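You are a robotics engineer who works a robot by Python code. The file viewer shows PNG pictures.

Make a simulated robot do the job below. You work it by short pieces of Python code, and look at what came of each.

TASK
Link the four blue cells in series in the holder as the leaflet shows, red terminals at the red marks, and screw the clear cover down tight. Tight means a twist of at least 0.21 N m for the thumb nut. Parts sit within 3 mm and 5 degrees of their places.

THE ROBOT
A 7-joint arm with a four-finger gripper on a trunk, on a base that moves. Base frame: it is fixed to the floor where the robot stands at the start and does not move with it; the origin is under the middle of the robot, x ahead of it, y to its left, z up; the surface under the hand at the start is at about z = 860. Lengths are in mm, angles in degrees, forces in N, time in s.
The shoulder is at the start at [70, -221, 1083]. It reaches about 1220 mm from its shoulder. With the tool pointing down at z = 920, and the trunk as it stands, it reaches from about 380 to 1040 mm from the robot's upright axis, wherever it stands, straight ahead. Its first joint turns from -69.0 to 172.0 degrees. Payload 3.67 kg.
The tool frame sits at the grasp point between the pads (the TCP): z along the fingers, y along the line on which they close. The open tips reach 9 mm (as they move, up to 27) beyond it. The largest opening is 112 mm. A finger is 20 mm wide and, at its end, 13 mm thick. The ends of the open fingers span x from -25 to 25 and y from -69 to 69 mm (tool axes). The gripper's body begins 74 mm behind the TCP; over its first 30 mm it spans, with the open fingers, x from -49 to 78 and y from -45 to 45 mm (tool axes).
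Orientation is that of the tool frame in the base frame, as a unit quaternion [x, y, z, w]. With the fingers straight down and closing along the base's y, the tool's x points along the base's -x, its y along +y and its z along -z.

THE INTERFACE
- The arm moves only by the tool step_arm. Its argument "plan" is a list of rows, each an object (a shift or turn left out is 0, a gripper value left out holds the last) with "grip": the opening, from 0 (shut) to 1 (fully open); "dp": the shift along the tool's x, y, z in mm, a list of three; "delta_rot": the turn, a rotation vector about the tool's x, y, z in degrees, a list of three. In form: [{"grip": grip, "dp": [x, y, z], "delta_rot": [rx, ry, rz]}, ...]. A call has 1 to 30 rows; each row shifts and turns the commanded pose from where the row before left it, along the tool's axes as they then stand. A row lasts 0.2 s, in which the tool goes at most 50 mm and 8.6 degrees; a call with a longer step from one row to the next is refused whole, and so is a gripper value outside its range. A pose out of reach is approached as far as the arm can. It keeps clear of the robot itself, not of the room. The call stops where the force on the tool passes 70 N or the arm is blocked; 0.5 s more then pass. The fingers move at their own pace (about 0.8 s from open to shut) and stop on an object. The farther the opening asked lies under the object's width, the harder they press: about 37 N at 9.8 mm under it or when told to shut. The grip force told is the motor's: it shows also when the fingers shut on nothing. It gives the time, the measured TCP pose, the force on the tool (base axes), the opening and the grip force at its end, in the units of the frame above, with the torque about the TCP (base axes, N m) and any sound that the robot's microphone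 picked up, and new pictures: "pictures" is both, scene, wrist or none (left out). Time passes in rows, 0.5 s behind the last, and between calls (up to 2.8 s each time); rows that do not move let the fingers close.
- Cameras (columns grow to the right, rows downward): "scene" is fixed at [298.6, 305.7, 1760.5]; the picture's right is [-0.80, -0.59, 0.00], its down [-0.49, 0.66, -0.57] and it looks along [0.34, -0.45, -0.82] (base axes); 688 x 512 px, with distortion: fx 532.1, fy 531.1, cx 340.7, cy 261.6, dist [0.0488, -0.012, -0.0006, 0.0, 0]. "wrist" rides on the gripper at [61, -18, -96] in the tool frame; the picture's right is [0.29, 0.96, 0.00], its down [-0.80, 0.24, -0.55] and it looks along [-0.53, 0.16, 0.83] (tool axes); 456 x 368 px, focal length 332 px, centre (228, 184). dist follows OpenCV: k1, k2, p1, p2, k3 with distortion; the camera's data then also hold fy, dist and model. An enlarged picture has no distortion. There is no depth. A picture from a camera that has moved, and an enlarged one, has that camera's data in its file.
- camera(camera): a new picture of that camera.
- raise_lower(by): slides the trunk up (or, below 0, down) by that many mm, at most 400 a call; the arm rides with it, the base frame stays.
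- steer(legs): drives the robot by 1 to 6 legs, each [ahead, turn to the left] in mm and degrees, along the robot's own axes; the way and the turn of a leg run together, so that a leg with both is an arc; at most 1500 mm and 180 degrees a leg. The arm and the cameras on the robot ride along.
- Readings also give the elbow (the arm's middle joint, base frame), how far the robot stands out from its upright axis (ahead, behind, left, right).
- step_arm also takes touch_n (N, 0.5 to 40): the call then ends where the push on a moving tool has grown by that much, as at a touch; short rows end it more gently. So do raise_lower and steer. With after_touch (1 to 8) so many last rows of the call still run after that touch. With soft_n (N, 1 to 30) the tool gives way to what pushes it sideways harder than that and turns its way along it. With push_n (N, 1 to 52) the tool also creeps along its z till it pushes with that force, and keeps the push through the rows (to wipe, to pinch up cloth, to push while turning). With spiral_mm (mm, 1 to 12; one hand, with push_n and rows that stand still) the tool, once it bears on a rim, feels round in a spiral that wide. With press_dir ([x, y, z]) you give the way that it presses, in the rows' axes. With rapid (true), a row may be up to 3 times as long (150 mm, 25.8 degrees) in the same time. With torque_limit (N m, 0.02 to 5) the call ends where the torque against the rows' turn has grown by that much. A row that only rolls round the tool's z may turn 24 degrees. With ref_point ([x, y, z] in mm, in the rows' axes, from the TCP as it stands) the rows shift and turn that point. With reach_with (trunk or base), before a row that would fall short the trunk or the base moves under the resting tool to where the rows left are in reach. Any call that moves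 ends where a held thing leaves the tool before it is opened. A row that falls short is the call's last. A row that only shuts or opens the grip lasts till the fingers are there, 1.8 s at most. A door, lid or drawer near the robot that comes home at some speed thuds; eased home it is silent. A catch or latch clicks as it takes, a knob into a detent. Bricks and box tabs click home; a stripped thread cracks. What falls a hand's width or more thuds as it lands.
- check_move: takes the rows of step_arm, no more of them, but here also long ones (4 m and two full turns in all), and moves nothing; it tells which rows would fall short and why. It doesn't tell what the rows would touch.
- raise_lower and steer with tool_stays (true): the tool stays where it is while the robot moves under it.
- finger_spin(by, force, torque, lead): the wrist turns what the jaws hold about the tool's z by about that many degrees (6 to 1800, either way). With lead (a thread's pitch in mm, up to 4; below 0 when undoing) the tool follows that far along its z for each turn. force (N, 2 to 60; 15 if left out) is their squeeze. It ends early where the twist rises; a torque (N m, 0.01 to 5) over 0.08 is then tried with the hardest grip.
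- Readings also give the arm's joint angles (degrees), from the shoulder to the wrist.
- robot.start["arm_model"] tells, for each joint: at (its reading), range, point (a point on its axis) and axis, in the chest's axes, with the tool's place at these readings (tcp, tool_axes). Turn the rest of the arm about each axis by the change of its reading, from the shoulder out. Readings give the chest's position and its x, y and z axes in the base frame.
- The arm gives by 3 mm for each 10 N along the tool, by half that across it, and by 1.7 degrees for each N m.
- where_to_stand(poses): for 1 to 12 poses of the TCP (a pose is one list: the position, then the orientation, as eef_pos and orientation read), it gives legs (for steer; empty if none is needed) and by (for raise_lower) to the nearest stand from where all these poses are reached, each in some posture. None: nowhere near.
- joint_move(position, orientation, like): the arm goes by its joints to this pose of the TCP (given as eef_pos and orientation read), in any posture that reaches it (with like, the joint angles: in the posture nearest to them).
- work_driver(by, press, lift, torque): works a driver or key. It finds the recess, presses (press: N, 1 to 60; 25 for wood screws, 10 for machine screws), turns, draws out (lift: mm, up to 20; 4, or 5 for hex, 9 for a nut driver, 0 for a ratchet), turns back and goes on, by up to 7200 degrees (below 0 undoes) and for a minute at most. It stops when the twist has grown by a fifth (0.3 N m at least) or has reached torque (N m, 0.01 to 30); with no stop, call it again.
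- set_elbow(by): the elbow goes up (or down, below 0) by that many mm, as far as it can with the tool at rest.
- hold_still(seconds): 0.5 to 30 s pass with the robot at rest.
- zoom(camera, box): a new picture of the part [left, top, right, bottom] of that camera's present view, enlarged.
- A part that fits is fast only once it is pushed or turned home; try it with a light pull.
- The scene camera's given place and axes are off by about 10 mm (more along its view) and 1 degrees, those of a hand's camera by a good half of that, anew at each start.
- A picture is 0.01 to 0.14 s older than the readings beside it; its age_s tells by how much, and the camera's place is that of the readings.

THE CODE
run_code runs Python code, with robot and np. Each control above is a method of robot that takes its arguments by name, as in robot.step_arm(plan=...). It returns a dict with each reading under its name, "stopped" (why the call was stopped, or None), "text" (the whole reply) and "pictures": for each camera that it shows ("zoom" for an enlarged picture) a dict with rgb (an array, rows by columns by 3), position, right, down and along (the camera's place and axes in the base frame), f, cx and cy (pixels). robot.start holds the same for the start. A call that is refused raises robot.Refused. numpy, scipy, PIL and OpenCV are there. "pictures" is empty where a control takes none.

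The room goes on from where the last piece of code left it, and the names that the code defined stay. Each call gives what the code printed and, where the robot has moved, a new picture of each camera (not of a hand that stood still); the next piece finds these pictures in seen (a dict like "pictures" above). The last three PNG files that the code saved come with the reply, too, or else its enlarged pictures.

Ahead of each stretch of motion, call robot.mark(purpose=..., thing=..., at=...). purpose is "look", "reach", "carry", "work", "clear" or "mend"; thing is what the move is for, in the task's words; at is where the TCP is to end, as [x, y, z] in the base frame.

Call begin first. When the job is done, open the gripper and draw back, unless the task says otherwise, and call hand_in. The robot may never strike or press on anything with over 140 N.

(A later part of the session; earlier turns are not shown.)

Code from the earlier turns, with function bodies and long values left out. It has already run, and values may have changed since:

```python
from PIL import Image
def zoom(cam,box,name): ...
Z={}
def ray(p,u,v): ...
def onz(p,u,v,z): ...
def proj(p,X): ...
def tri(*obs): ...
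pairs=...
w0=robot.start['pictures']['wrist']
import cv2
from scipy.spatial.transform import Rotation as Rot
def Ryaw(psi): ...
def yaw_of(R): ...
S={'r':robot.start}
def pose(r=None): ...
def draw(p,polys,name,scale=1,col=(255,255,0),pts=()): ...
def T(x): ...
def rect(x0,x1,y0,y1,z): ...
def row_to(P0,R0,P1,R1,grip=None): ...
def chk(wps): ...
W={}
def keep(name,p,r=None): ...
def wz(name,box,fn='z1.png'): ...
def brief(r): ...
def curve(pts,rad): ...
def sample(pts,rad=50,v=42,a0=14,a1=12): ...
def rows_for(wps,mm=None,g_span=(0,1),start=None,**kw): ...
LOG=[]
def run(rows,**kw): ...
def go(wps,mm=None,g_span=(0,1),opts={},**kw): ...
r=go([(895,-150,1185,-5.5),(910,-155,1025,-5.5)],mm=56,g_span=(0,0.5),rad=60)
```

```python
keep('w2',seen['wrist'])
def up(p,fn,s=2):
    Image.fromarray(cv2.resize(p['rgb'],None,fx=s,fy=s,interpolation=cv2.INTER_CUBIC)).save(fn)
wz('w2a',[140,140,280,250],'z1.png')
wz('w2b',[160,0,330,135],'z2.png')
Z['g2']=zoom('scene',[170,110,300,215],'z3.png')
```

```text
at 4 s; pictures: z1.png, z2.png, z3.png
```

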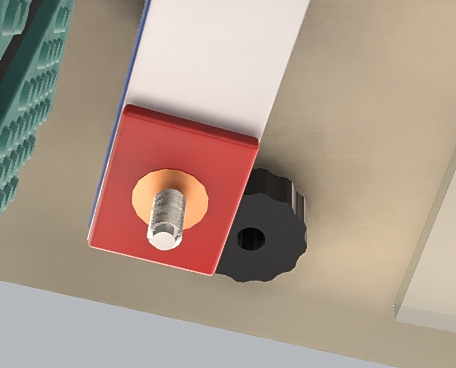

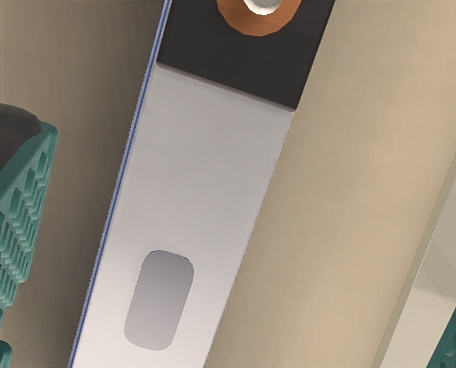

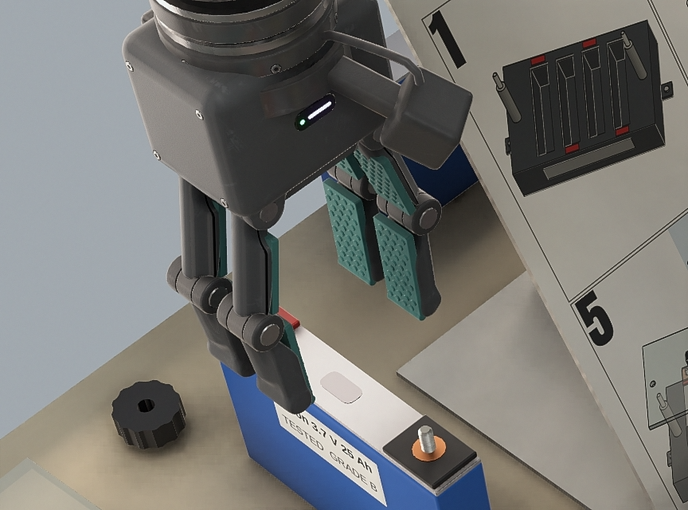

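```python
up(wz('w2fL',[70,30,250,175],'t.png'),'z1.png')
up(wz('w2fR',[240,85,420,230],'t.png'),'z2.png')
im=np.hstack([W['w1c']['rgb'],W['w1l']['rgb'],W['w0fL']['rgb']]);Image.fromarray(im).save('z3.png')
```

```text
at 4 s; pictures: t.png, z2.png, z3.png
```

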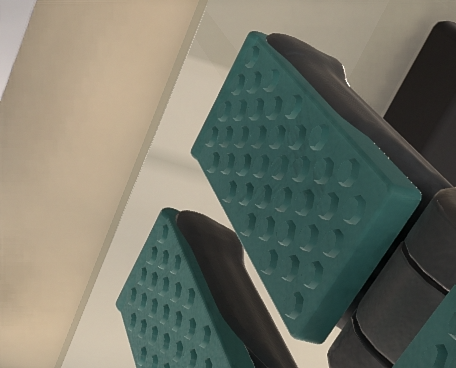

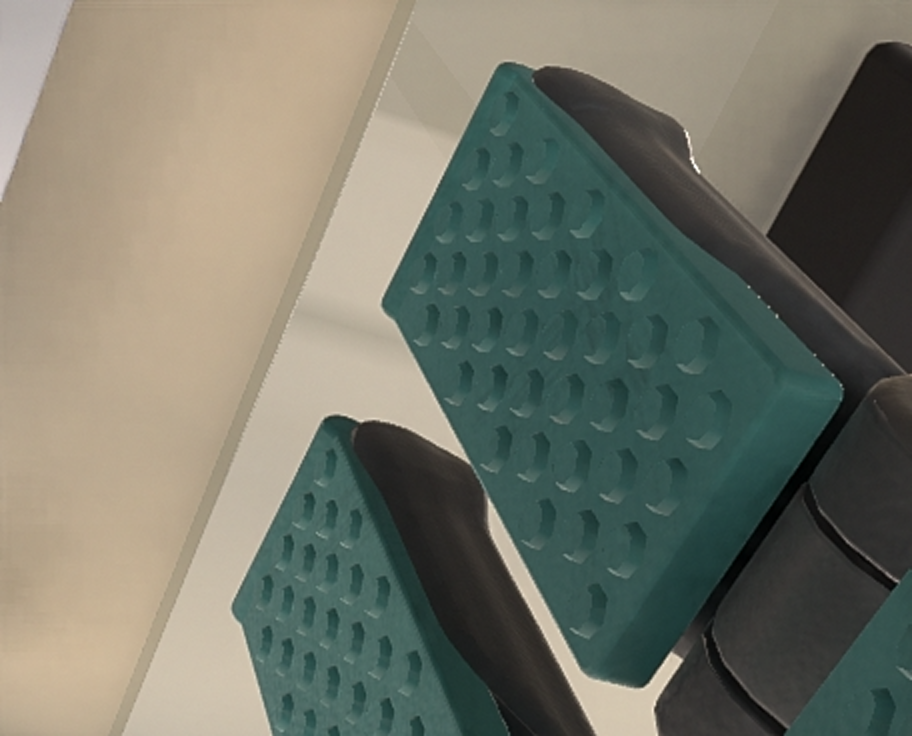

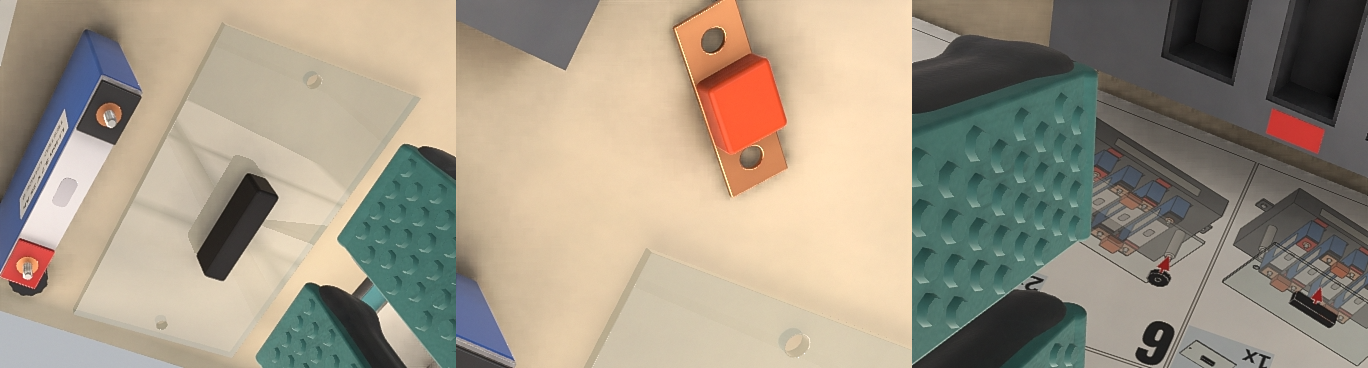

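View /workdir/runs/start0/z1.png

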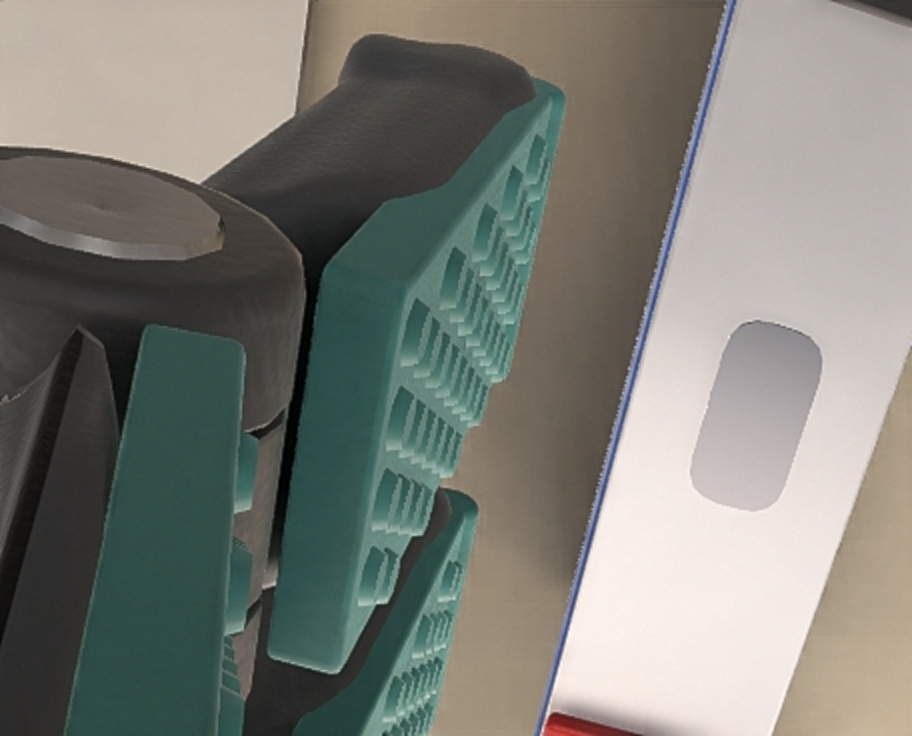

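```python
from scipy.optimize import least_squares
import re
# nominal wrist mount in tool frame
def mount(p): 
    Rc=np.stack([p['right'],p['down'],p['along']],1)
    return p['R'].T@(p['position']-p['P']),p['R'].T@Rc
for k in ('w0','w1','w2','w2a'):
    t,Rm=mount(W[k]);print(k,np.round(t,2).tolist(),np.round(Rot.from_matrix(Rm).as_rotvec(degrees=True),2).tolist(),W[k]['position'])
```

```text
w0 [58.6, -18.9, -96.4] [-28.77, -21.49, 71.03] [ 636.4 -250.9 1304.2]
w1 [60.26, -18.02, -96.0] [-28.95, -21.44, 70.98] [ 735.2 -251.8 1304.8]
w2 [59.81, -19.53, -98.12] [-28.83, -21.52, 70.92] [ 850.2 -168.1 1121.4]
w2a [59.81, -19.53, -98.12] [-28.83, -21.52, 70.92] [ 850.2 -168.1 1121.4]
at 4 s; pictures: none, as the robot has not moved
```

```python
Rm0=Rot.from_matrix([mount(W[k])[1] for k in ('w0','w1','w2')]).mean().as_matrix();tm0=np.array([60.8,-18.3,-96.])
sc=robot.start['pictures']['scene'];Rs0=Rot.from_matrix(np.stack([sc['right'],sc['down'],sc['along']],1)).as_matrix();ts0=np.array(sc['position'])
def pid(n): return re.match(r'w\d+',n).group(0)
def meas_pose(k):
    p=W[k];Rc=Rot.from_matrix(np.stack([p['right'],p['down'],p['along']],1)).as_matrix()
    R=Rot.from_matrix([p['R'],Rc@Rm0.T]).mean().as_matrix()
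    return (p['P']+p['position']-R@tm0)/2,R
h=lambda *a:tuple((x+0.5)/2-0.5 for x in a)
h25=lambda *a:tuple((x+0.5)/2.5-0.5 for x in a)
OBS={k:list(v) for k,v in pairs.items()}
OBS['Ared']+=[('w1A',167,327),('w2a',164,241)];OBS['Ablk']+=[('w1A',271,135)];OBS['Ab2']+=[('w1A',240,19)]
OBS['Avent']=[('A',342,179),('w0A',202,236),('w1A',214,222),('w2b',159,300)]
OBS['nut1']=[('A',100,202),('w2a',251,238)]
OBS['L2a']+=[('w1l',751-456,156)];OBS['L2b']+=[('w1l',713-456,40)];OBS['hc']+=[('w1l',566-456,70)]
OBS['ch1']+=[('w1c',161,323)];OBS['ch2']+=[('w1c',313,81)]
OBS['leafTL']=[('D',249,68),('w1',185,264),('w0l',229,300)]
OBS['cc3']=[('cover',618,277),('w0c',183,24),('w1c',224,25)]
OBS['cc4']=[('cover',398,483),('w0c',397,93),('w1c',420,98)]
# tool-fixed points seen from the scene: (picture, pose, u, v)
TOBS={'s1':[('g0','w0',*h(442,331)),('g2','w2',131,67)],'s2':[('g0','w0',*h(591,397)),('g2','w2',198,114)],
's3':[('g0','w0',*h(452,506)),('g2','w2',157,157)],'s4':[('g0','w0',*h(595,571)),('g2','w2',223,202)],'led':[('g0','w0',*h(728,421)),('g2','w2',302,122)]}
# finger corners: (set, ix, side, picture, pose,u,v)
FOBS=[(0,2,-1,'w0','w0',*h25(187,70)),(0,1,-1,'w0','w0',*h25(183,240)),(0,-1,-1,'w0','w0',*h25(176,313)),(0,-2,-1,'w0','w0',*h25(175,440)),
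(0,2,1,'w0','w0',*h25(1076,344)),(0,1,1,'w0','w0',*h25(992,465)),(0,-1,1,'w0','w0',*h25(952,518)),(0,-2,1,'w0','w0',*h25(888,609)),
(0,-1,-1,'g0','w0',*h(756,655)),(0,1,-1,'g0','w0',*h(790,667)),(0,2,-1,'g0','w0',*h(857,699)),
(1,2,-1,'w2fL','w2',*h(567,92)),(1,1,-1,'w2fL','w2',*h(508,378)),(1,-1,-1,'w2fL','w2',*h(478,503)),
(1,2,1,'w2fR','w2',*h(499,62)),(1,1,1,'w2fR','w2',*h(380,305)),(1,-1,1,'w2fR','w2',*h(325,416)),(1,-2,1,'w2fR','w2',*h(230,609)),
(1,2,-1,'g2','w2',419,320),(1,1,-1,'g2','w2',385,298),(1,-1,-1,'g2','w2',371,285),(1,-2,-1,'g2','w2',338,264),
(2,2,-1,'w2fL','w2',*h(404,285)),(2,1,-1,'w2fL','w2',*h(338,673)),(2,2,1,'w2fR','w2',*h(782,375)),(2,1,1,'w2fR','w2',*h(586,675)),
(2,2,-1,'g2','w2',411,232),(2,1,-1,'g2','w2',375,213),(2,-1,-1,'g2','w2',360,196),(2,-2,-1,'g2','w2',326,178)]
LEVEL=[['Ared','Ablk'],['hc','s1a','s1b','s2a','s2b','s3a','s3b','s4a','s4b'],['L2a','L2b'],['Ab1','Ab2'],['ch1','ch2','cc3','cc4']]
CAL={}
def rv(x): return Rot.from_rotvec(x,degrees=True).as_matrix()
def BA(verbose=True):
    poses=sorted({pid(o[0]) for v in OBS.values() for o in v if o[0] in W}|{o[1] for v in TOBS.values() for o in v})
    MP={k:meas_pose(k) for k in poses}
    names=list(OBS);tn=list(TOBS);nf=max(f[0] for f in FOBS)+1
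    pic=lambda n:W[n] if n in W else Z[n]
    X0=[tri(*[(pic(a),b,c) for a,b,c in OBS[k]])[0] for k in names]
    x0=np.r_[np.zeros(12+6*len(poses)),np.ravel(X0),np.tile([0,40,-100.],len(tn)),4.5,24.5,np.tile([40,10.],nf)]
    def unpack(x):
        c={'ts':ts0+x[:3],'Rs':Rs0@rv(x[3:6]),'tm':tm0+x[6:9],'Rm':Rm0@rv(x[9:12])};i=12
        c['pose']={}
        for k in poses: c['pose'][k]=(MP[k][0]+x[i:i+3],rv(x[i+3:i+6])@MP[k][1]);i+=6
        c['X']={k:x[i+3*j:i+3*j+3] for j,k in enumerate(names)};i+=3*len(names)
        c['T']={k:x[i+3*j:i+3*j+3] for j,k in enumerate(tn)};i+=3*len(tn)
        c['a']=x[i:i+2];c['F']=x[i+2:].reshape(-1,2);return c
    def res(x,lab=None):
        c=unpack(x);out=[x[:3]/10,x[3:6]/0.8,x[6:9]/4,x[9:12]/0.5,x[12:12+6*len(poses)]/np.tile([.6,.6,.6,.06,.06,.06],len(poses))]
        def e(n,X,u,v,smm,l):
            p=pic(n)
            if n in W: P,R=c['pose'][pid(n)];o=P+R@c['tm'];Rc=R@c['Rm']
            else: o,Rc=c['ts'],c['Rs']
            q=Rc.T@(X-o);d=np.array([p['cx']+p['f']*q[0]/q[2]-u,p['cy']+p['f']*q[1]/q[2]-v])
            s=np.hypot(1.0,smm*p['f']/q[2]);out.append(d/s)
            if lab is not None: lab.append((l,n,d,np.linalg.norm(d/s)))
        for k in names:
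            for n,u,v in OBS[k]: e(n,c['X'][k],u,v,0.15,k)
        for k in tn:
            for n,pk,u,v in TOBS[k]: P,R=c['pose'][pk];e(n,P+R@c['T'][k],u,v,0.15,k)
        for s,ix,sd,n,pk,u,v in FOBS:
            P,R=c['pose'][pk];e(n,P+R@np.array([np.sign(ix)*c['a'][abs(ix)-1],sd*c['F'][s,0],c['F'][s,1]]),u,v,0.5,('f',s,ix,sd))
        for g in LEVEL:
            z=np.array([c['X'][k][2] for k in g]);out.append((z-z.mean())/0.2)
        out.append([(c['F'][0,1]-8.7)/0.7])
        for fn in EXTRA: out.append(np.atleast_1d(fn(c)))
        return np.concatenate(out)
    s=least_squares(res,x0,loss='soft_l1',f_scale=2,x_scale='jac',max_nfev=40)
    c=unpack(s.x);CAL.update(c);lab=[];res(s.x,lab)
    sd=np.sqrt(np.diag(np.linalg.pinv(s.jac.T@s.jac)))
    print('cost',round(s.cost,1),'n',len(s.fun)-len(s.x),'scene',np.round(s.x[:6],2).tolist(),'wrist',np.round(s.x[6:12],2).tolist(),'sd',np.round(sd[:12],2).tolist())
    print('big',[(l,n,np.round(d,1).tolist()) for l,n,d,m in lab if m>2.5])
    print('pose corr',{k:np.round(s.x[12+6*j:15+6*j],1).tolist() for j,k in enumerate(poses)})
    if verbose:
        print('fingers',c['a'],c['F'].tolist());print({k:np.round(v,1).tolist() for k,v in c['X'].items()})
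EXTRA=[]
BA()
```

```text
cost 43.6 n 128 scene [-1.95, 9.76, 12.58, 0.44, -0.04, 0.57] wrist [-9.02, -1.83, 2.41, 0.47, -0.24, -0.17] sd [3.06, 3.78, 3.15, 0.17, 0.17, 0.14, 0.62, 0.46, 1.41, 0.14, 0.15, 0.15]
big [('leafTL', 'w0l', [-2.1, 2.8]), (('f', 2, 2, -1), 'g2', [-1.5, 4.7]), (('f', 2, -1, -1), 'g2', [-2.3, 5.1])]
pose corr {'w0': [-0.0, 0.1, -0.0], 'w1': [0.3, -0.0, -0.1], 'w2': [-0.3, -0.1, 0.0]}
fingers [ 5.2 25.3] [[57.750875718428965, 8.676201834989458], [28.80913727112364, 24.62121448719261], [31.270450059044247, -20.525880652134678]]
{'Ablk': [866.7, -157.4, 966.5], 'Ared': [979.2, -169.2, 966.6], 'post1': [672.2, -162.6, 1011.4], 'hc': [765.3, -154.9, 913.0], 's1a': [745.8, -198.7, 913.0], 's1b': [743.0, -230.1, 913.0], 's2a': [741.9, -245.0, 913.0], 's2b': [739.0, -276.4, 913.0], 's3a': [737.9, -291.2, 913.1], 's3b': [735.1, -322.7, 913.0], 's4a': [734.0, -337.2, 913.0], 's4b': [731.1, -369.0, 913.0], 'L2a': [775.4, -61.6, 862.8], 'L2b': [743.8, -95.2, 862.7], 'Ab1': [850.9, -143.4, 860.6], 'Ab2': [848.2, -167.6, 860.5], 'ch1': [1064.1, -18.1, 866.3], 'ch2': [835.3, -8.4, 866.3], 'Avent': [922.1, -163.2, 952.0], 'nut1': [1045.3, -144.6, 877.1], 'leafTL': [933.5, -231.4, 1125.4], 'cc3': [818.6, -83.8, 866.3], 'cc4': [824.3, 68.2, 866.3]}
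at 4 s; pictures: none, as the robot has not moved
```

```python
def cal(n):
    if n in W:
        p=dict(W[n]);k=pid(n);P,R=CAL['pose'][k] if k in CAL['pose'] else meas_pose(k)
        o=P+R@CAL['tm'];Rc=R@CAL['Rm'];p['P']=P;p['R']=R
    else: p=dict(Z[n]);o,Rc=CAL['ts'],CAL['Rs']
    p['position']=o;p['right'],p['down'],p['along']=Rc.T;return p
def tcam(n):
    p=dict(W[n]);p['position']=CAL['tm'];p['right'],p['down'],p['along']=CAL['Rm'].T;return p
def onax(p,u,v,ax,val):
    o,d=ray(p,u,v);return o+d*(val-o[ax])/d[ax]
P2,R2=CAL['pose']['w2'];print(P2)
X,e=tri((cal('g2'),428,217),(cal('w2fL'),*h(100,205)));print('knuckle',R2.T@(X-P2),e)
for q in [(540,80),(450,45),(372,35),(340,85),(270,133),(205,183)]:
    print(q,onax(tcam('w2fL'),*h(*q),0,25),onax(tcam('w2fL'),*h(*q),0,22))
for q in [(44,68),(129,82),(85,59)]: print('kn',onax(tcam('w2'),*q,0,24.5))
H=cal('H1');pt=CAL['X']['post1']
def onvert(p,u,v,X):
    o,d=ray(p,u,v);n=np.r_[X[:2]-o[:2],0];return o+d*((X-o)@n)/(d@n)
print('post',[onvert(H,*q,pt) for q in [(265,158),(308,157),(286,158),(274,135),(296,135),(290,274)]])
print('post2',onz(cal('H2'),423,22,pt[2]))
print('slot floor',onvert(H,253,147,CAL['X']['s1b']+[-2,2,0]))
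for n,qs in (('H1',[(491,329),(542,281),(567,255),(615,208),(638,183),(684,138),(447,431)]),('H2',[(388,487),(441,436),(466,409),(516,360),(622,312),(241,77)])):
    print(n,[onz(cal(n),*q,913) for q in qs])
print('A top',[onz(cal('A'),*q,951) for q in [(177,97),(459,314),(515,270)]])
print('B studs',onz(cal('B'),155,272,966.5),onz(cal('B'),472,113,966.5))
print('C studs',onz(cal('C'),505,260,966.5),onz(cal('C'),297,85,966.5))
print('D stud',onz(cal('D'),222,198,966.5),[onz(cal('D'),*q,860.5) for q in [(214,414),(257,441),(389,345)]])
```

```text
[ 912.  -155.2 1024.5]
knuckle [ 26.4 -41.9 -24.4] [0.6, 0.6]
(540, 80) [ 25.  -31.2  27.1] [ 22.  -32.4  40.6]
(450, 45) [ 25.  -37.6  29. ] [ 22.  -39.6  42.7]
(372, 35) [ 25. -42.  25.] [ 22.  -44.5  38.2]
(340, 85) [ 25.  -40.8  10.6] [ 22.  -43.1  22.3]
(270, 133) [ 25.  -41.3  -2.5] [ 22.  -43.7   7.7]
(205, 183) [ 25.  -41.5 -13.1] [ 22.  -43.8  -4.1]
kn [ 24.5 -51.3 -24.6]
kn [ 24.5 -35.6 -18.6]
kn [ 24.5 -47.6 -12. ]
post [array([ 678.3, -157.8,  985.5]), array([ 665.9, -167.5,  985.2]), array([ 672.2, -162.5,  985.1]), array([ 675.4, -160. ,  998.9]), array([ 669.2, -165. ,  998.5]), array([ 672.2, -162.5,  911.2])]
post2 [ 653.4 -392.3 1011.4]
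slot floor [ 741.1 -228.   871.5]
H1 [array([ 593.7, -185.8,  913. ]), array([ 590.2, -215.9,  913. ]), array([ 589.2, -232. ,  913. ]), array([ 586.3, -262.1,  913. ]), array([ 585.6, -277.9,  913. ]), array([ 582.7, -307.9,  913. ]), array([ 581.2, -138.2,  913. ])]
H2 [array([ 585.5, -277.6,  913. ]), array([ 582.4, -308.4,  913. ]), array([ 581.6, -324.3,  913. ]), array([ 578.7, -354.7,  913. ]), array([ 558.6, -397.6,  913. ]), array([ 741.7, -415.7,  913. ])]
A top [array([ 997.1, -158.4,  951. ]), array([ 849.4, -141.2,  951. ]), array([ 846.8, -167. ,  951. ])]
B studs [671.2  26.6 966.5] [627.2 -76.1 966.5]
C studs [ 528.8 -459.2  966.5] [ 636.  -494.1  966.5]
D stud [1048.1 -304.5  966.5] [array([1061.7, -288.3,  860.5]), array([1037.5, -287.1,  860.5]), array([1030.6, -359.4,  860.5])]
at 4 s; pictures: none, as the robot has not moved
```

```python
rows,end=rows_for([(922.5,-163.2,995,-6.0),(922.5,-163.2,959.5,-6.0)],mm=42,g_span=(0.3,1),start=CAL['pose']['w2'],rad=15,a0=10,a1=8)
r=run(rows+[{'grip':0.0}])
```

```text
7 rows: t 6.0 pos [ 920.3 -162.4  959.1] yaw -5.96 tilt [0.01, 0.23] F [0.1, 0.6, 2.1] M [-0.02, 0.47, -0.03] w 26.3 gf 36.8 stop None
at 6 s; pictures: scene, wrist
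```

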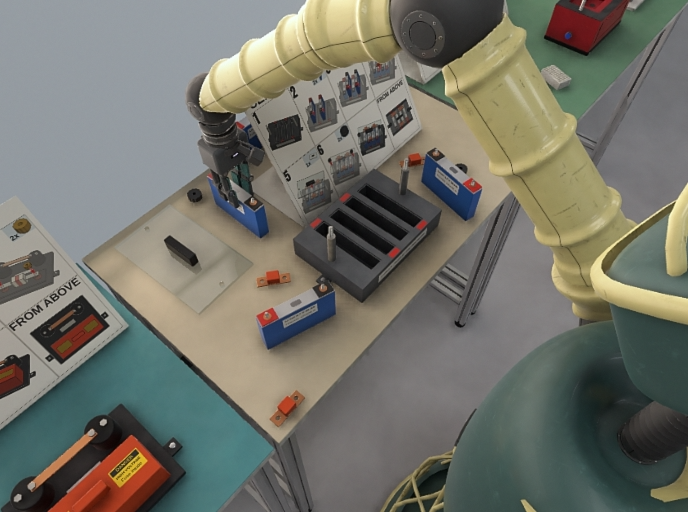

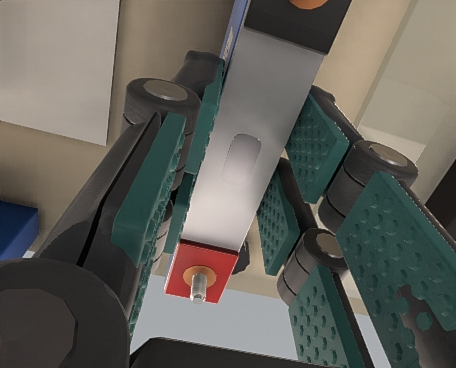

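```python
keep('w3',seen['wrist'])
wz('w3a',[140,215,270,320],'z1.png')
wz('w3b',[180,105,310,210],'z2.png')
Z['g3']=zoom('scene',[170,135,310,245],'z3.png')
print(meas_pose('w3')[0])
```

```text
[ 920.9 -162.8  959.5]
at 6 s; pictures: z1.png, z2.png, z3.png
```

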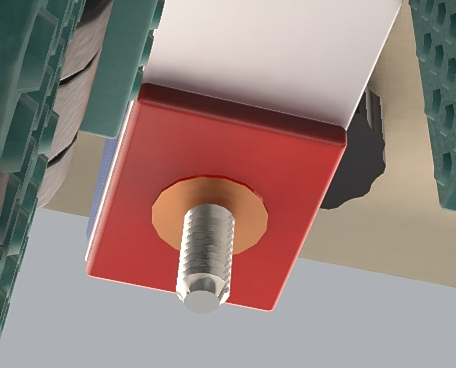

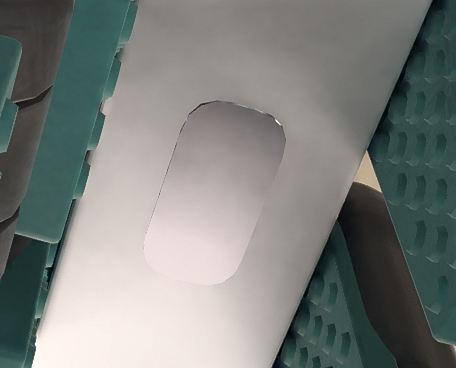

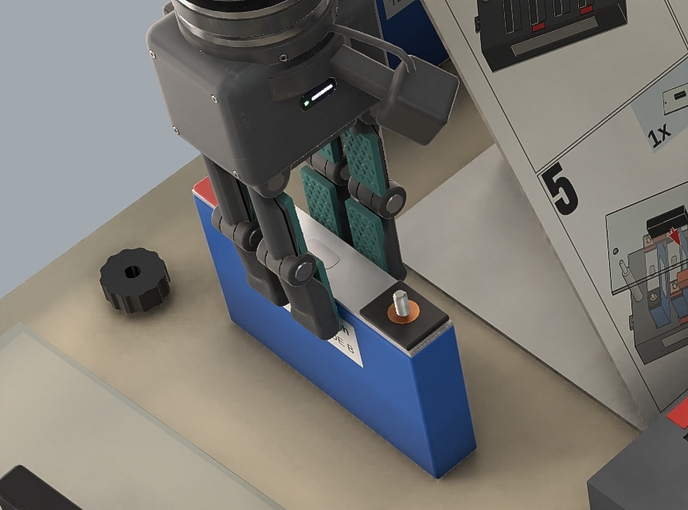

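```python
print('blk stud pred',proj(cal('g3'),CAL['X']['Ablk']),'bottom',proj(cal('g3'),CAL['X']['Ab1']))
print('red pred',proj(cal('w3a'),CAL['X']['Ared']),'vent pred',proj(cal('w3b'),CAL['X']['Avent']))
print('in hand vent',onax(tcam('w3b'),215,197,2,7.5),'red',onax(tcam('w3a'),201,302,2,-7))
for k,q in zip(('s1','s2','s3','s4','led'),[(153,55),(214,99),(176,130),(236,174),(306,103)]): TOBS[k].append(('g3','w3',*q))
OBS['Ared'].append(('w3a',201,302));OBS['Avent'].append(('w3b',215,197))
EXTRA.append(lambda c:((c['X']['Ared']+c['X']['Ablk'])/2-c['X']['Avent'])[:2]/0.15)
BA()
P3,R3=CAL['pose']['w3'];print(P3,'vent in tool',R3.T@(CAL['X']['Avent']-P3))
```

```text
blk stud pred [399.2 294.1] bottom [437.  479.7]
red pred [199.8 294.4] vent pred [211.8 196.5]
in hand vent [-1.2  0.1  7.5] red [-60.4   0.2  -7. ]
cost 49.4 n 144 scene [0.36, 5.81, 12.17, 0.27, -0.1, 0.54] wrist [-9.73, -1.57, 3.99, 0.44, -0.21, -0.19] sd [2.67, 3.36, 2.82, 0.16, 0.15, 0.13, 0.56, 0.39, 1.29, 0.11, 0.13, 0.15]
big [('leafTL', 'w0l', [-2.2, 3.1]), (('f', 2, 2, -1), 'g2', [-2.2, 5.1]), (('f', 2, -1, -1), 'g2', [-2.6, 5.7])]
pose corr {'w0': [-0.0, 0.2, 0.0], 'w1': [0.2, 0.1, 0.0], 'w2': [-0.2, -0.1, -0.2], 'w3': [-0.0, -0.2, 0.1]}
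fingers [ 5.1 25. ] [[56.85877292967793, 8.641040197168902], [28.425958569200645, 24.554186247064397], [30.90425150266144, -20.20034692207976]]
{'Ablk': [866.5, -157.1, 966.9], 'Ared': [978.6, -168.9, 967.0], 'post1': [672.9, -162.6, 1011.4], 'hc': [765.8, -154.7, 912.8], 's1a': [746.4, -198.4, 912.8], 's1b': [743.6, -229.7, 912.8], 's2a': [742.5, -244.5, 912.8], 's2b': [739.7, -275.8, 912.8], 's3a': [738.6, -290.5, 912.9], 's3b': [735.8, -321.9, 912.8], 's4a': [734.7, -336.3, 912.8], 's4b': [731.8, -368.0, 912.8], 'L2a': [775.9, -61.6, 862.7], 'L2b': [744.4, -95.2, 862.7], 'Ab1': [851.3, -143.1, 860.3], 'Ab2': [848.6, -167.2, 860.3], 'ch1': [1063.8, -17.9, 866.2], 'ch2': [835.7, -8.5, 866.2], 'Avent': [922.5, -162.9, 951.2], 'nut1': [1045.6, -144.4, 876.3], 'leafTL': [933.4, -231.0, 1124.7], 'cc3': [819.0, -83.7, 866.2], 'cc4': [824.6, 67.9, 866.2]}
[ 920.9 -163.   959.6] vent in tool [-1.6  0.2  8.3]
at 6 s; pictures: none, as the robot has not moved
```

```python
near={'n1a':('H1',491,329),'n1b':('H1',542,281),'n2a':('H1',567,255),'n2b':('H1',615,208),'n3a':('H2',388,487),'n3b':('H2',441,436),'n4a':('H2',466,409),'n4b':('H2',516,360)}
def holder():
    zt=CAL['X']['hc'][2];C=[];D=[]
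    for i in range(1,5):
        f=(CAL['X'][f's{i}a']+CAL['X'][f's{i}b'])/2
        n=sum(CAL['X'][f'n{i}{s}'] if f'n{i}{s}' in CAL['X'] else onz(cal(near[f'n{i}{s}'][0]),*near[f'n{i}{s}'][1:],zt) for s in 'ab')/2
        C.append((f+n)/2);D.append(f-n)
    C=np.array(C);D=np.array(D)
    print('slots',C.tolist(),'len',np.linalg.norm(D,axis=1),'yaw',np.degrees(np.arctan2(D[:,1],D[:,0])).round(2).tolist(),'cross yaw',np.degrees(np.arctan2(-(C[0]-C[3])[0],(C[0]-C[3])[1])))
    return C
SL=holder()
print(onz(cal('H2'),423,22,CAL['X']['post1'][2]))
HY=-4.9
tgt=SL[2]-Ryaw(HY)@[-1.6,0.1,0];print(tgt)
robot.mark(purpose='carry',thing='blue cell',at=[float(tgt[0]),float(tgt[1]),968])
rows,end=rows_for([(921,-163,1020,-6),(840,-160,1138,-6),(tgt[0],tgt[1],1138,HY),(tgt[0],tgt[1],1026,HY)],start=CAL['pose']['w3'],rad=[45,60,60])
print(robot.check_move(plan=rows)['text'])
r=run(rows)
```

```text
slots [[669.0209150322302, -207.43930276448486, 912.8054974199175], [664.9709911237844, -253.51627787231553, 912.8125230706792], [661.1332235445677, -299.4051672314657, 912.8126795377923], [657.2637264179187, -345.5312004829773, 912.7961648835585]] len [152.5 152.8 152.7 152.5] yaw [-4.94, -5.01, -5.11, -5.0] cross yaw -4.866445002043962
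[ 654.2 -391.1 1011.4]
[ 659.5 -299.4  912.8]
every row is in reach
15 rows: t 12.3 pos [ 658.8 -298.2 1024.2] yaw -4.93 tilt [-0.11, 0.0] F [-0.8, -1.4, -7.3] M [-0.02, 0.02, 0.0] w 26.3 gf 37.1 stop None
at 12 s; pictures: scene, wrist
```

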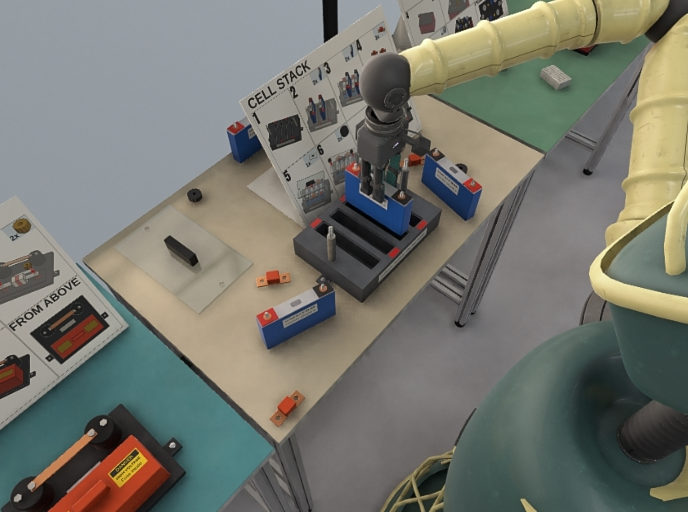

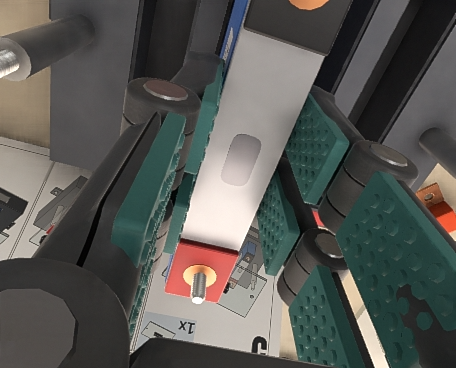

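```python
keep('w4',seen['wrist'])
wz('w4a',[0,0,215,175],'t.png')
Z['g4']=zoom('scene',[315,105,455,255],'z1.png')
P4,R4=meas_pose('w4');print(P4)
def Rz(a): return rv([0,0,a])
def slotpolys():
    return [(Rz(HY)@np.array(rect(-76.3,76.3,-15.6,15.6,0)).T).T+c for c in SL]
def cellpolys(P,R,off):
    return [(R@(np.array(rect(-74,74,-13.25,13.25,z))+off).T).T+P for z in (0,91)]
post2=onz(cal('H2'),423,22,CAL['X']['post1'][2]);hc2=onz(cal('H2'),241,77,912.8)
draw(cal('g4'),slotpolys()+cellpolys(P4,R4,[-1.6,0.1,8.3]),'z2.png',2)
draw(cal('w4'),slotpolys(),'z3.png',2.5,pts=[post2,hc2,post2-[0,0,98.6],CAL['X']['L2b']])
up(W['w4a'],'z1.png')
```

```text
[ 659.4 -298.5 1024.8]
at 12 s; pictures: z2.png, z3.png, z1.png
```

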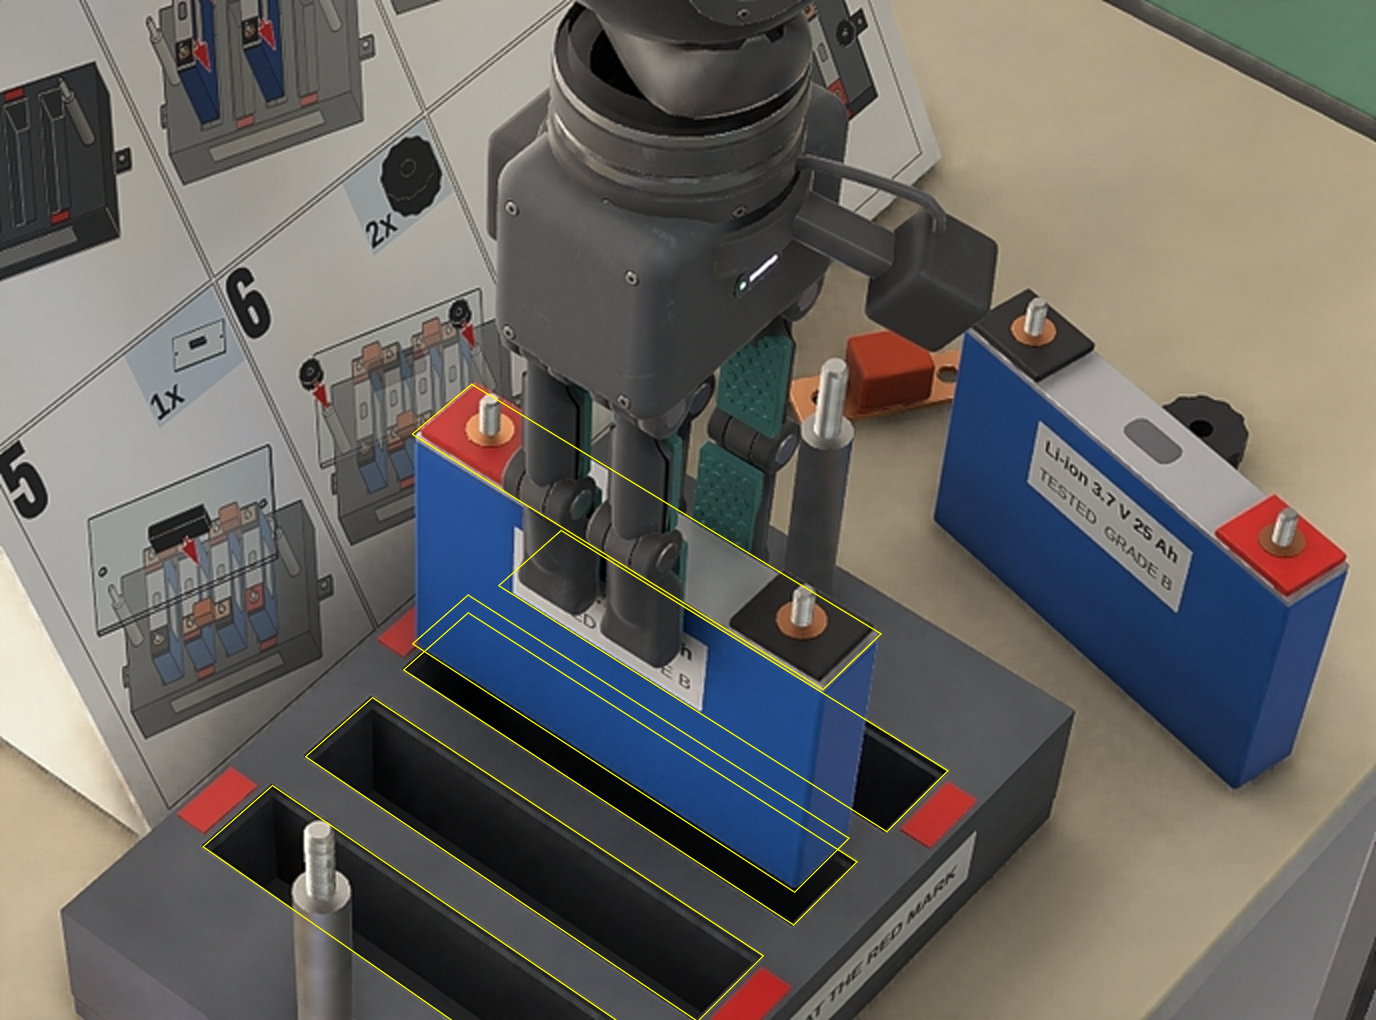

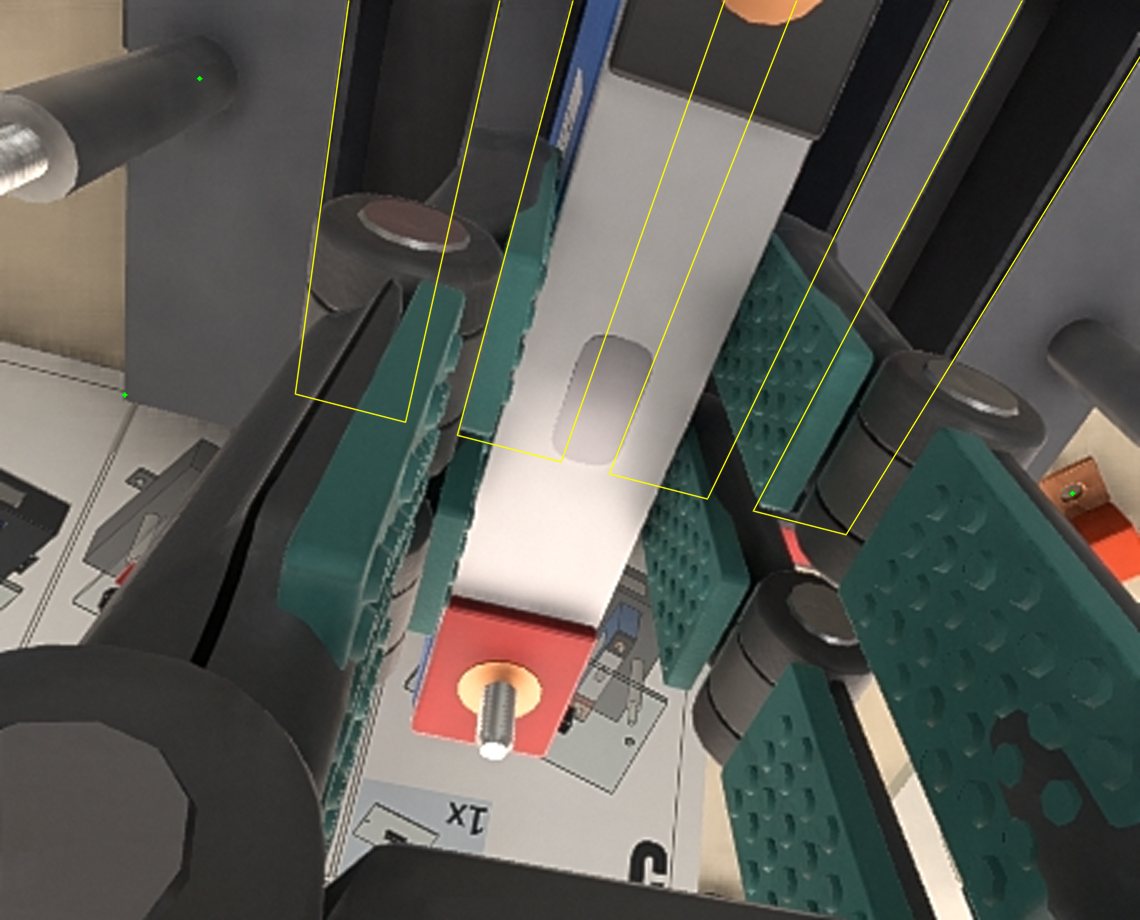

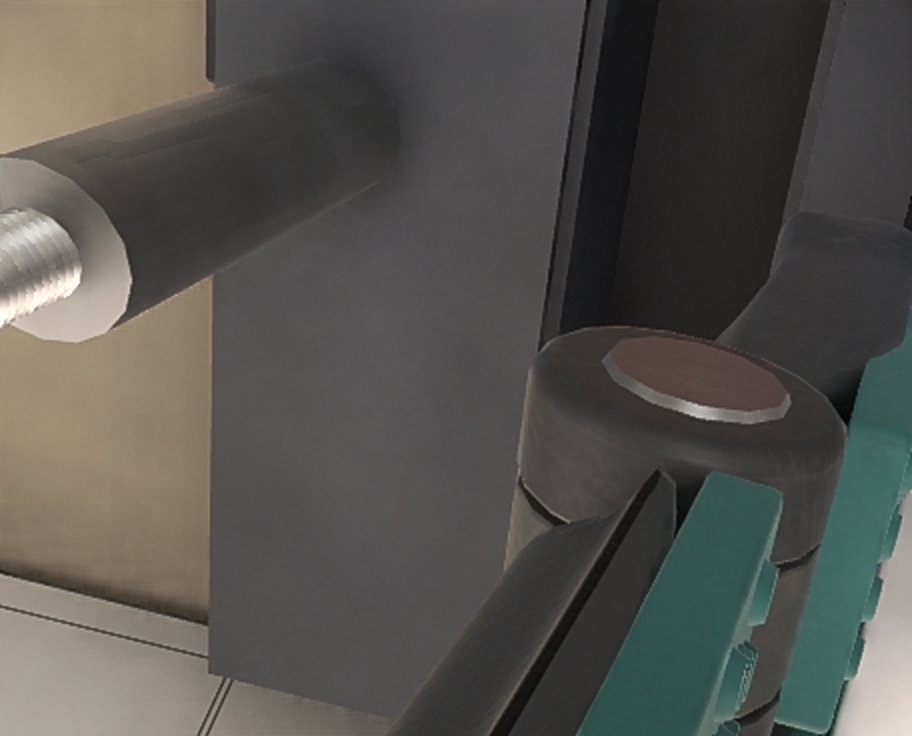

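```python
for k,q in zip(('s1','s2','s3','s4','led'),[(512,207),(631,278),(508,332),(623,401),(742,286)]): TOBS[k].append(('g4','w4',*h(*q)))
OBS['hc2']=[('H2',241,77),('w4a',*h(208,672))];LEVEL[1].append('hc2')
OBS['L2b'].append(('w4',*h25(1074,493)))
BA(False);SL=holder();P4,R4=CAL['pose']['w4'];print(P4)
tgt=SL[2]-Ryaw(HY)@[-1.3,0.0,0];print(tgt)
rows,end=rows_for([(tgt[0],tgt[1],1019,HY),(tgt[0],tgt[1],958,HY)],start=(P4,R4),rad=2,v=5)
r=run(rows,touch_n=11)
```

```text
cost 52.2 n 158 scene [1.02, 5.61, 10.75, 0.3, -0.1, 0.55] wrist [-9.88, -1.59, 4.27, 0.43, -0.18, -0.12] sd [2.48, 2.83, 2.54, 0.15, 0.14, 0.11, 0.52, 0.38, 1.22, 0.11, 0.12, 0.13]
big [('leafTL', 'w0l', [-2.3, 3.2]), (('f', 2, 2, -1), 'g2', [-2.3, 5.2]), (('f', 2, -1, -1), 'g2', [-2.6, 5.9])]
pose corr {'w0': [0.1, 0.3, -0.1], 'w1': [0.2, 0.1, 0.0], 'w2': [-0.2, -0.0, -0.2], 'w3': [0.0, -0.1, 0.2], 'w4': [-0.1, -0.3, 0.0]}
slots [[669.2006438881377, -207.0719053861411, 913.451349705259], [665.1484834046153, -253.05404582906002, 913.4601419262153], [661.3091262607418, -298.8460547437783, 913.4621121501953], [657.4372470080204, -344.87224254527644, 913.4472560615721]] len [152.2 152.5 152.4 152.2] yaw [-4.98, -5.03, -5.12, -5.0] cross yaw -4.879254573899903
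[ 659.3 -298.7 1024.8]
[ 660.  -298.7  913.5]
14 rows: t 15.6 pos [ 660.2 -299.1  969.1] yaw -4.93 tilt [-0.01, -0.23] F [-2.3, 0.6, -4.1] M [-0.02, -0.05, -0.03] w 26.3 gf 37.2 stop stopped in row 14: the force on the tool changed by as much as was asked; the commanded pose now lies on the row's line, as far along as the tool got
at 16 s; pictures: scene, wrist
```

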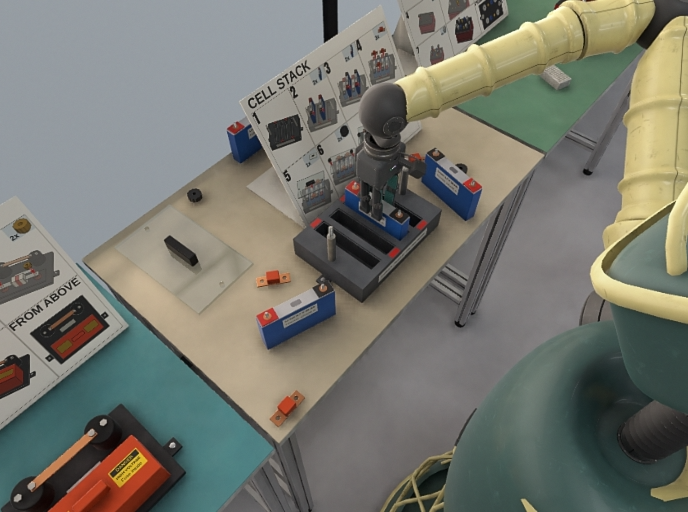

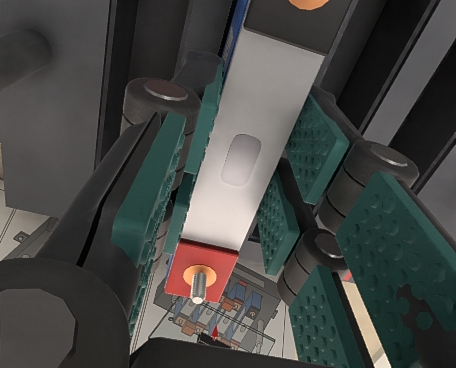

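```python
def now():
    """pose from the TCP reading and the wrist camera's reading together"""
    p=robot.camera(camera='wrist')['pictures']['wrist'];keep('w999',p);return meas_pose('w999')
def cell_from(n,red,blk,z=967.0):
    a=onz(cal(n),*red,z);b=onz(cal(n),*blk,z);d=a-b
    print('cell',(a+b)/2,'yaw',np.degrees(np.arctan2(d[1],d[0])),'len',np.linalg.norm(d));return (a+b)/2,float(np.degrees(np.arctan2(d[1],d[0])))
cB,yB=cell_from('B',(155,272),(472,113));cC,yC=cell_from('C',(505,260),(297,85))
keep('w5',seen['wrist']);P,R=meas_pose('w5');print(P)
robot.mark(purpose='clear',thing='blue cell',at=[float(P[0]),float(P[1]),float(P[2])])
run([{'grip':40/112}])
robot.mark(purpose='reach',thing='blue cell',at=[float(cB[0]),float(cB[1]),959.5])
rows,end=rows_for([(P[0],P[1],1075,HY),(cB[0],cB[1],1075,yB),(cB[0],cB[1],959.5,yB)],mm=46,g_span=(0.2,0.3),start=now(),rad=[55,55])
print(robot.check_move(plan=rows)['text'])
r=run(rows)
```

```text
cell [650.3 -25.2 967. ] yaw 66.7905740316553 len 111.20458557258874
cell [ 583.8 -474.2  967. ] yaw 162.0956930040944 len 111.9799045168864
[ 660.4 -299.2  969.7]
1 rows: t 16.6 pos [ 660. -299.  969.] yaw -4.93 tilt [0.1, -0.23] F [-0.4, 0.1, 0.1] M [0.02, 0.0, 0.01] w 40.5 gf 0.0 stop None
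   mean force [-0.66, 0.39, -1.79]
every row is in reach
16 rows: t 20.3 pos [651.5 -23.7 954.2] yaw 66.74 tilt [0.0, 0.0] F [-0.1, -0.8, 0.0] M [0.04, 0.0, 0.02] w 45.6 gf 0.1 stop None
at 20 s; pictures: scene, wrist
```

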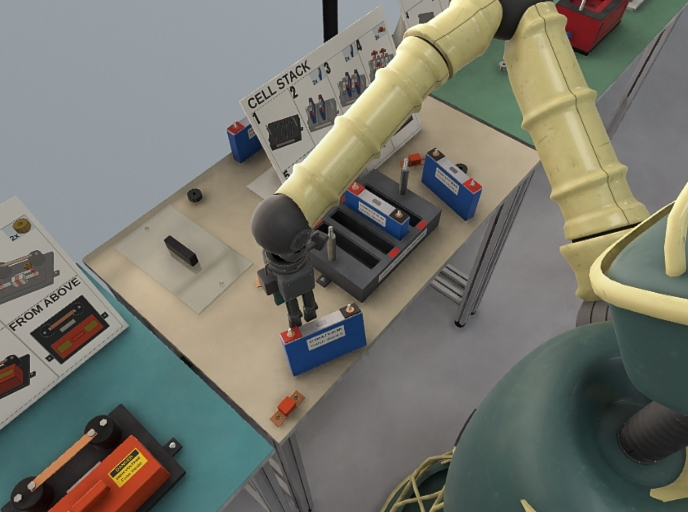

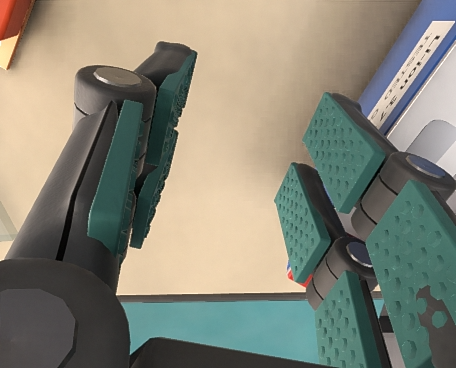

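```python
print(LOG[-2]['text']);print(LOG[-1]['text'])
P,R=pose(LOG[-2])
for x in rows:
    P=P+R@x['dp'];R=R@rv(x['delta_rot']);print(P,round(yaw_of(R),1),x.get('grip'))
keep('w6',seen['wrist']);print(meas_pose('w6')[0])
Z['B2']=zoom('scene',[262,285,382,380],'z1.png')
Z['g6']=zoom('scene',[215,170,445,400],'z2.png')
Z['in3']=zoom('scene',[320,160,450,260],'z3.png')
```

```text
clock: 16.6
eef_pos: [660.0, -299.0, 969.0]
orientation: [0.043, 0.999, 0.001, 0.002]
contact_force: [-0.4, 0.1, 0.1]
mean force: [-0.66, 0.39, -1.79]
moment: [0.02, 0.0, 0.01]
gripper_width: 40.5
gripper_force: 0.0
joint angles: [140.6, 61.5, 45.1, 127.9, -71.7, -78.4, 60.2]
elbow: [361.6, -667.3, 1277.6]
joints allow a turn about the tool's z of: [200.0, -230.0]
trunk travel left (down, up): [-531.0, 309.0]
robot x, y, heading: [99.6, 1.1, 0.1]
stands out: [619.0, 280.0, 300.0, 761.0]
chest position: [101.3, -1.9, 1083.4]
chest axes: [[1.0, -0.002, -0.0002], [0.002, 1.0, 0.0006], [0.0002, -0.0006, 1.0]]
clock: 20.3
eef_pos: [651.5, -23.7, 954.2]
orientation: [-0.55, 0.835, 0.0, 0.0]
contact_force: [-0.1, -0.8, 0.0]
moment: [0.04, 0.0, 0.02]
gripper_width: 45.6
gripper_force: 0.1
joint angles: [125.4, 31.6, 63.4, 124.7, -67.8, -69.1, 15.1]
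elbow: [554.0, -466.4, 1334.1]
joints allow a turn about the tool's z of: [230.0, -190.0]
trunk travel left (down, up): [-531.0, 309.0]
robot x, y, heading: [99.6, 1.1, 0.1]
stands out: [602.0, 280.0, 300.0, 557.0]
chest position: [101.2, -1.7, 1082.5]
chest axes: [[1.0, -0.002, -0.0001], [0.002, 1.0, 0.0005], [0.0001, -0.0005, 1.0]]
[ 660.  -299.   978.5] -4.9 None
[ 660.  -299.1 1001.5] -4.9 None
[ 660.  -297.3 1037.9] -4.5 None
[ 659.2 -274.6 1068.4] 1.5 0.38392857142857145
[ 658.2 -244.4 1074.4] 9.4 0.4107142857142857
[ 657.1 -214.1 1074.5] 17.3 0.4107142857142857
[ 656.  -183.8 1074.5] 25.3 0.4107142857142857
[ 654.9 -153.5 1074.5] 33.2 0.4107142857142857
[ 653.8 -123.2 1074.6] 41.1 0.4107142857142857
[ 652.7  -92.9 1074.6] 49.0 0.4107142857142857
[ 651.7  -62.6 1072.9] 57.0 0.4107142857142857
[ 650.6  -33.5 1054. ] 64.6 0.4107142857142857
[ 650.4  -25.2 1014.8] 66.7 0.4107142857142857
[650.4 -25.2 984.7] 66.7 0.4107142857142857
[650.4 -25.2 966.1] 66.7 0.4107142857142857
[650.4 -25.2 959.2] 66.7 0.4107142857142857
[653. -24. 955.]
at 20 s; pictures: z1.png, z2.png, z3.png
```

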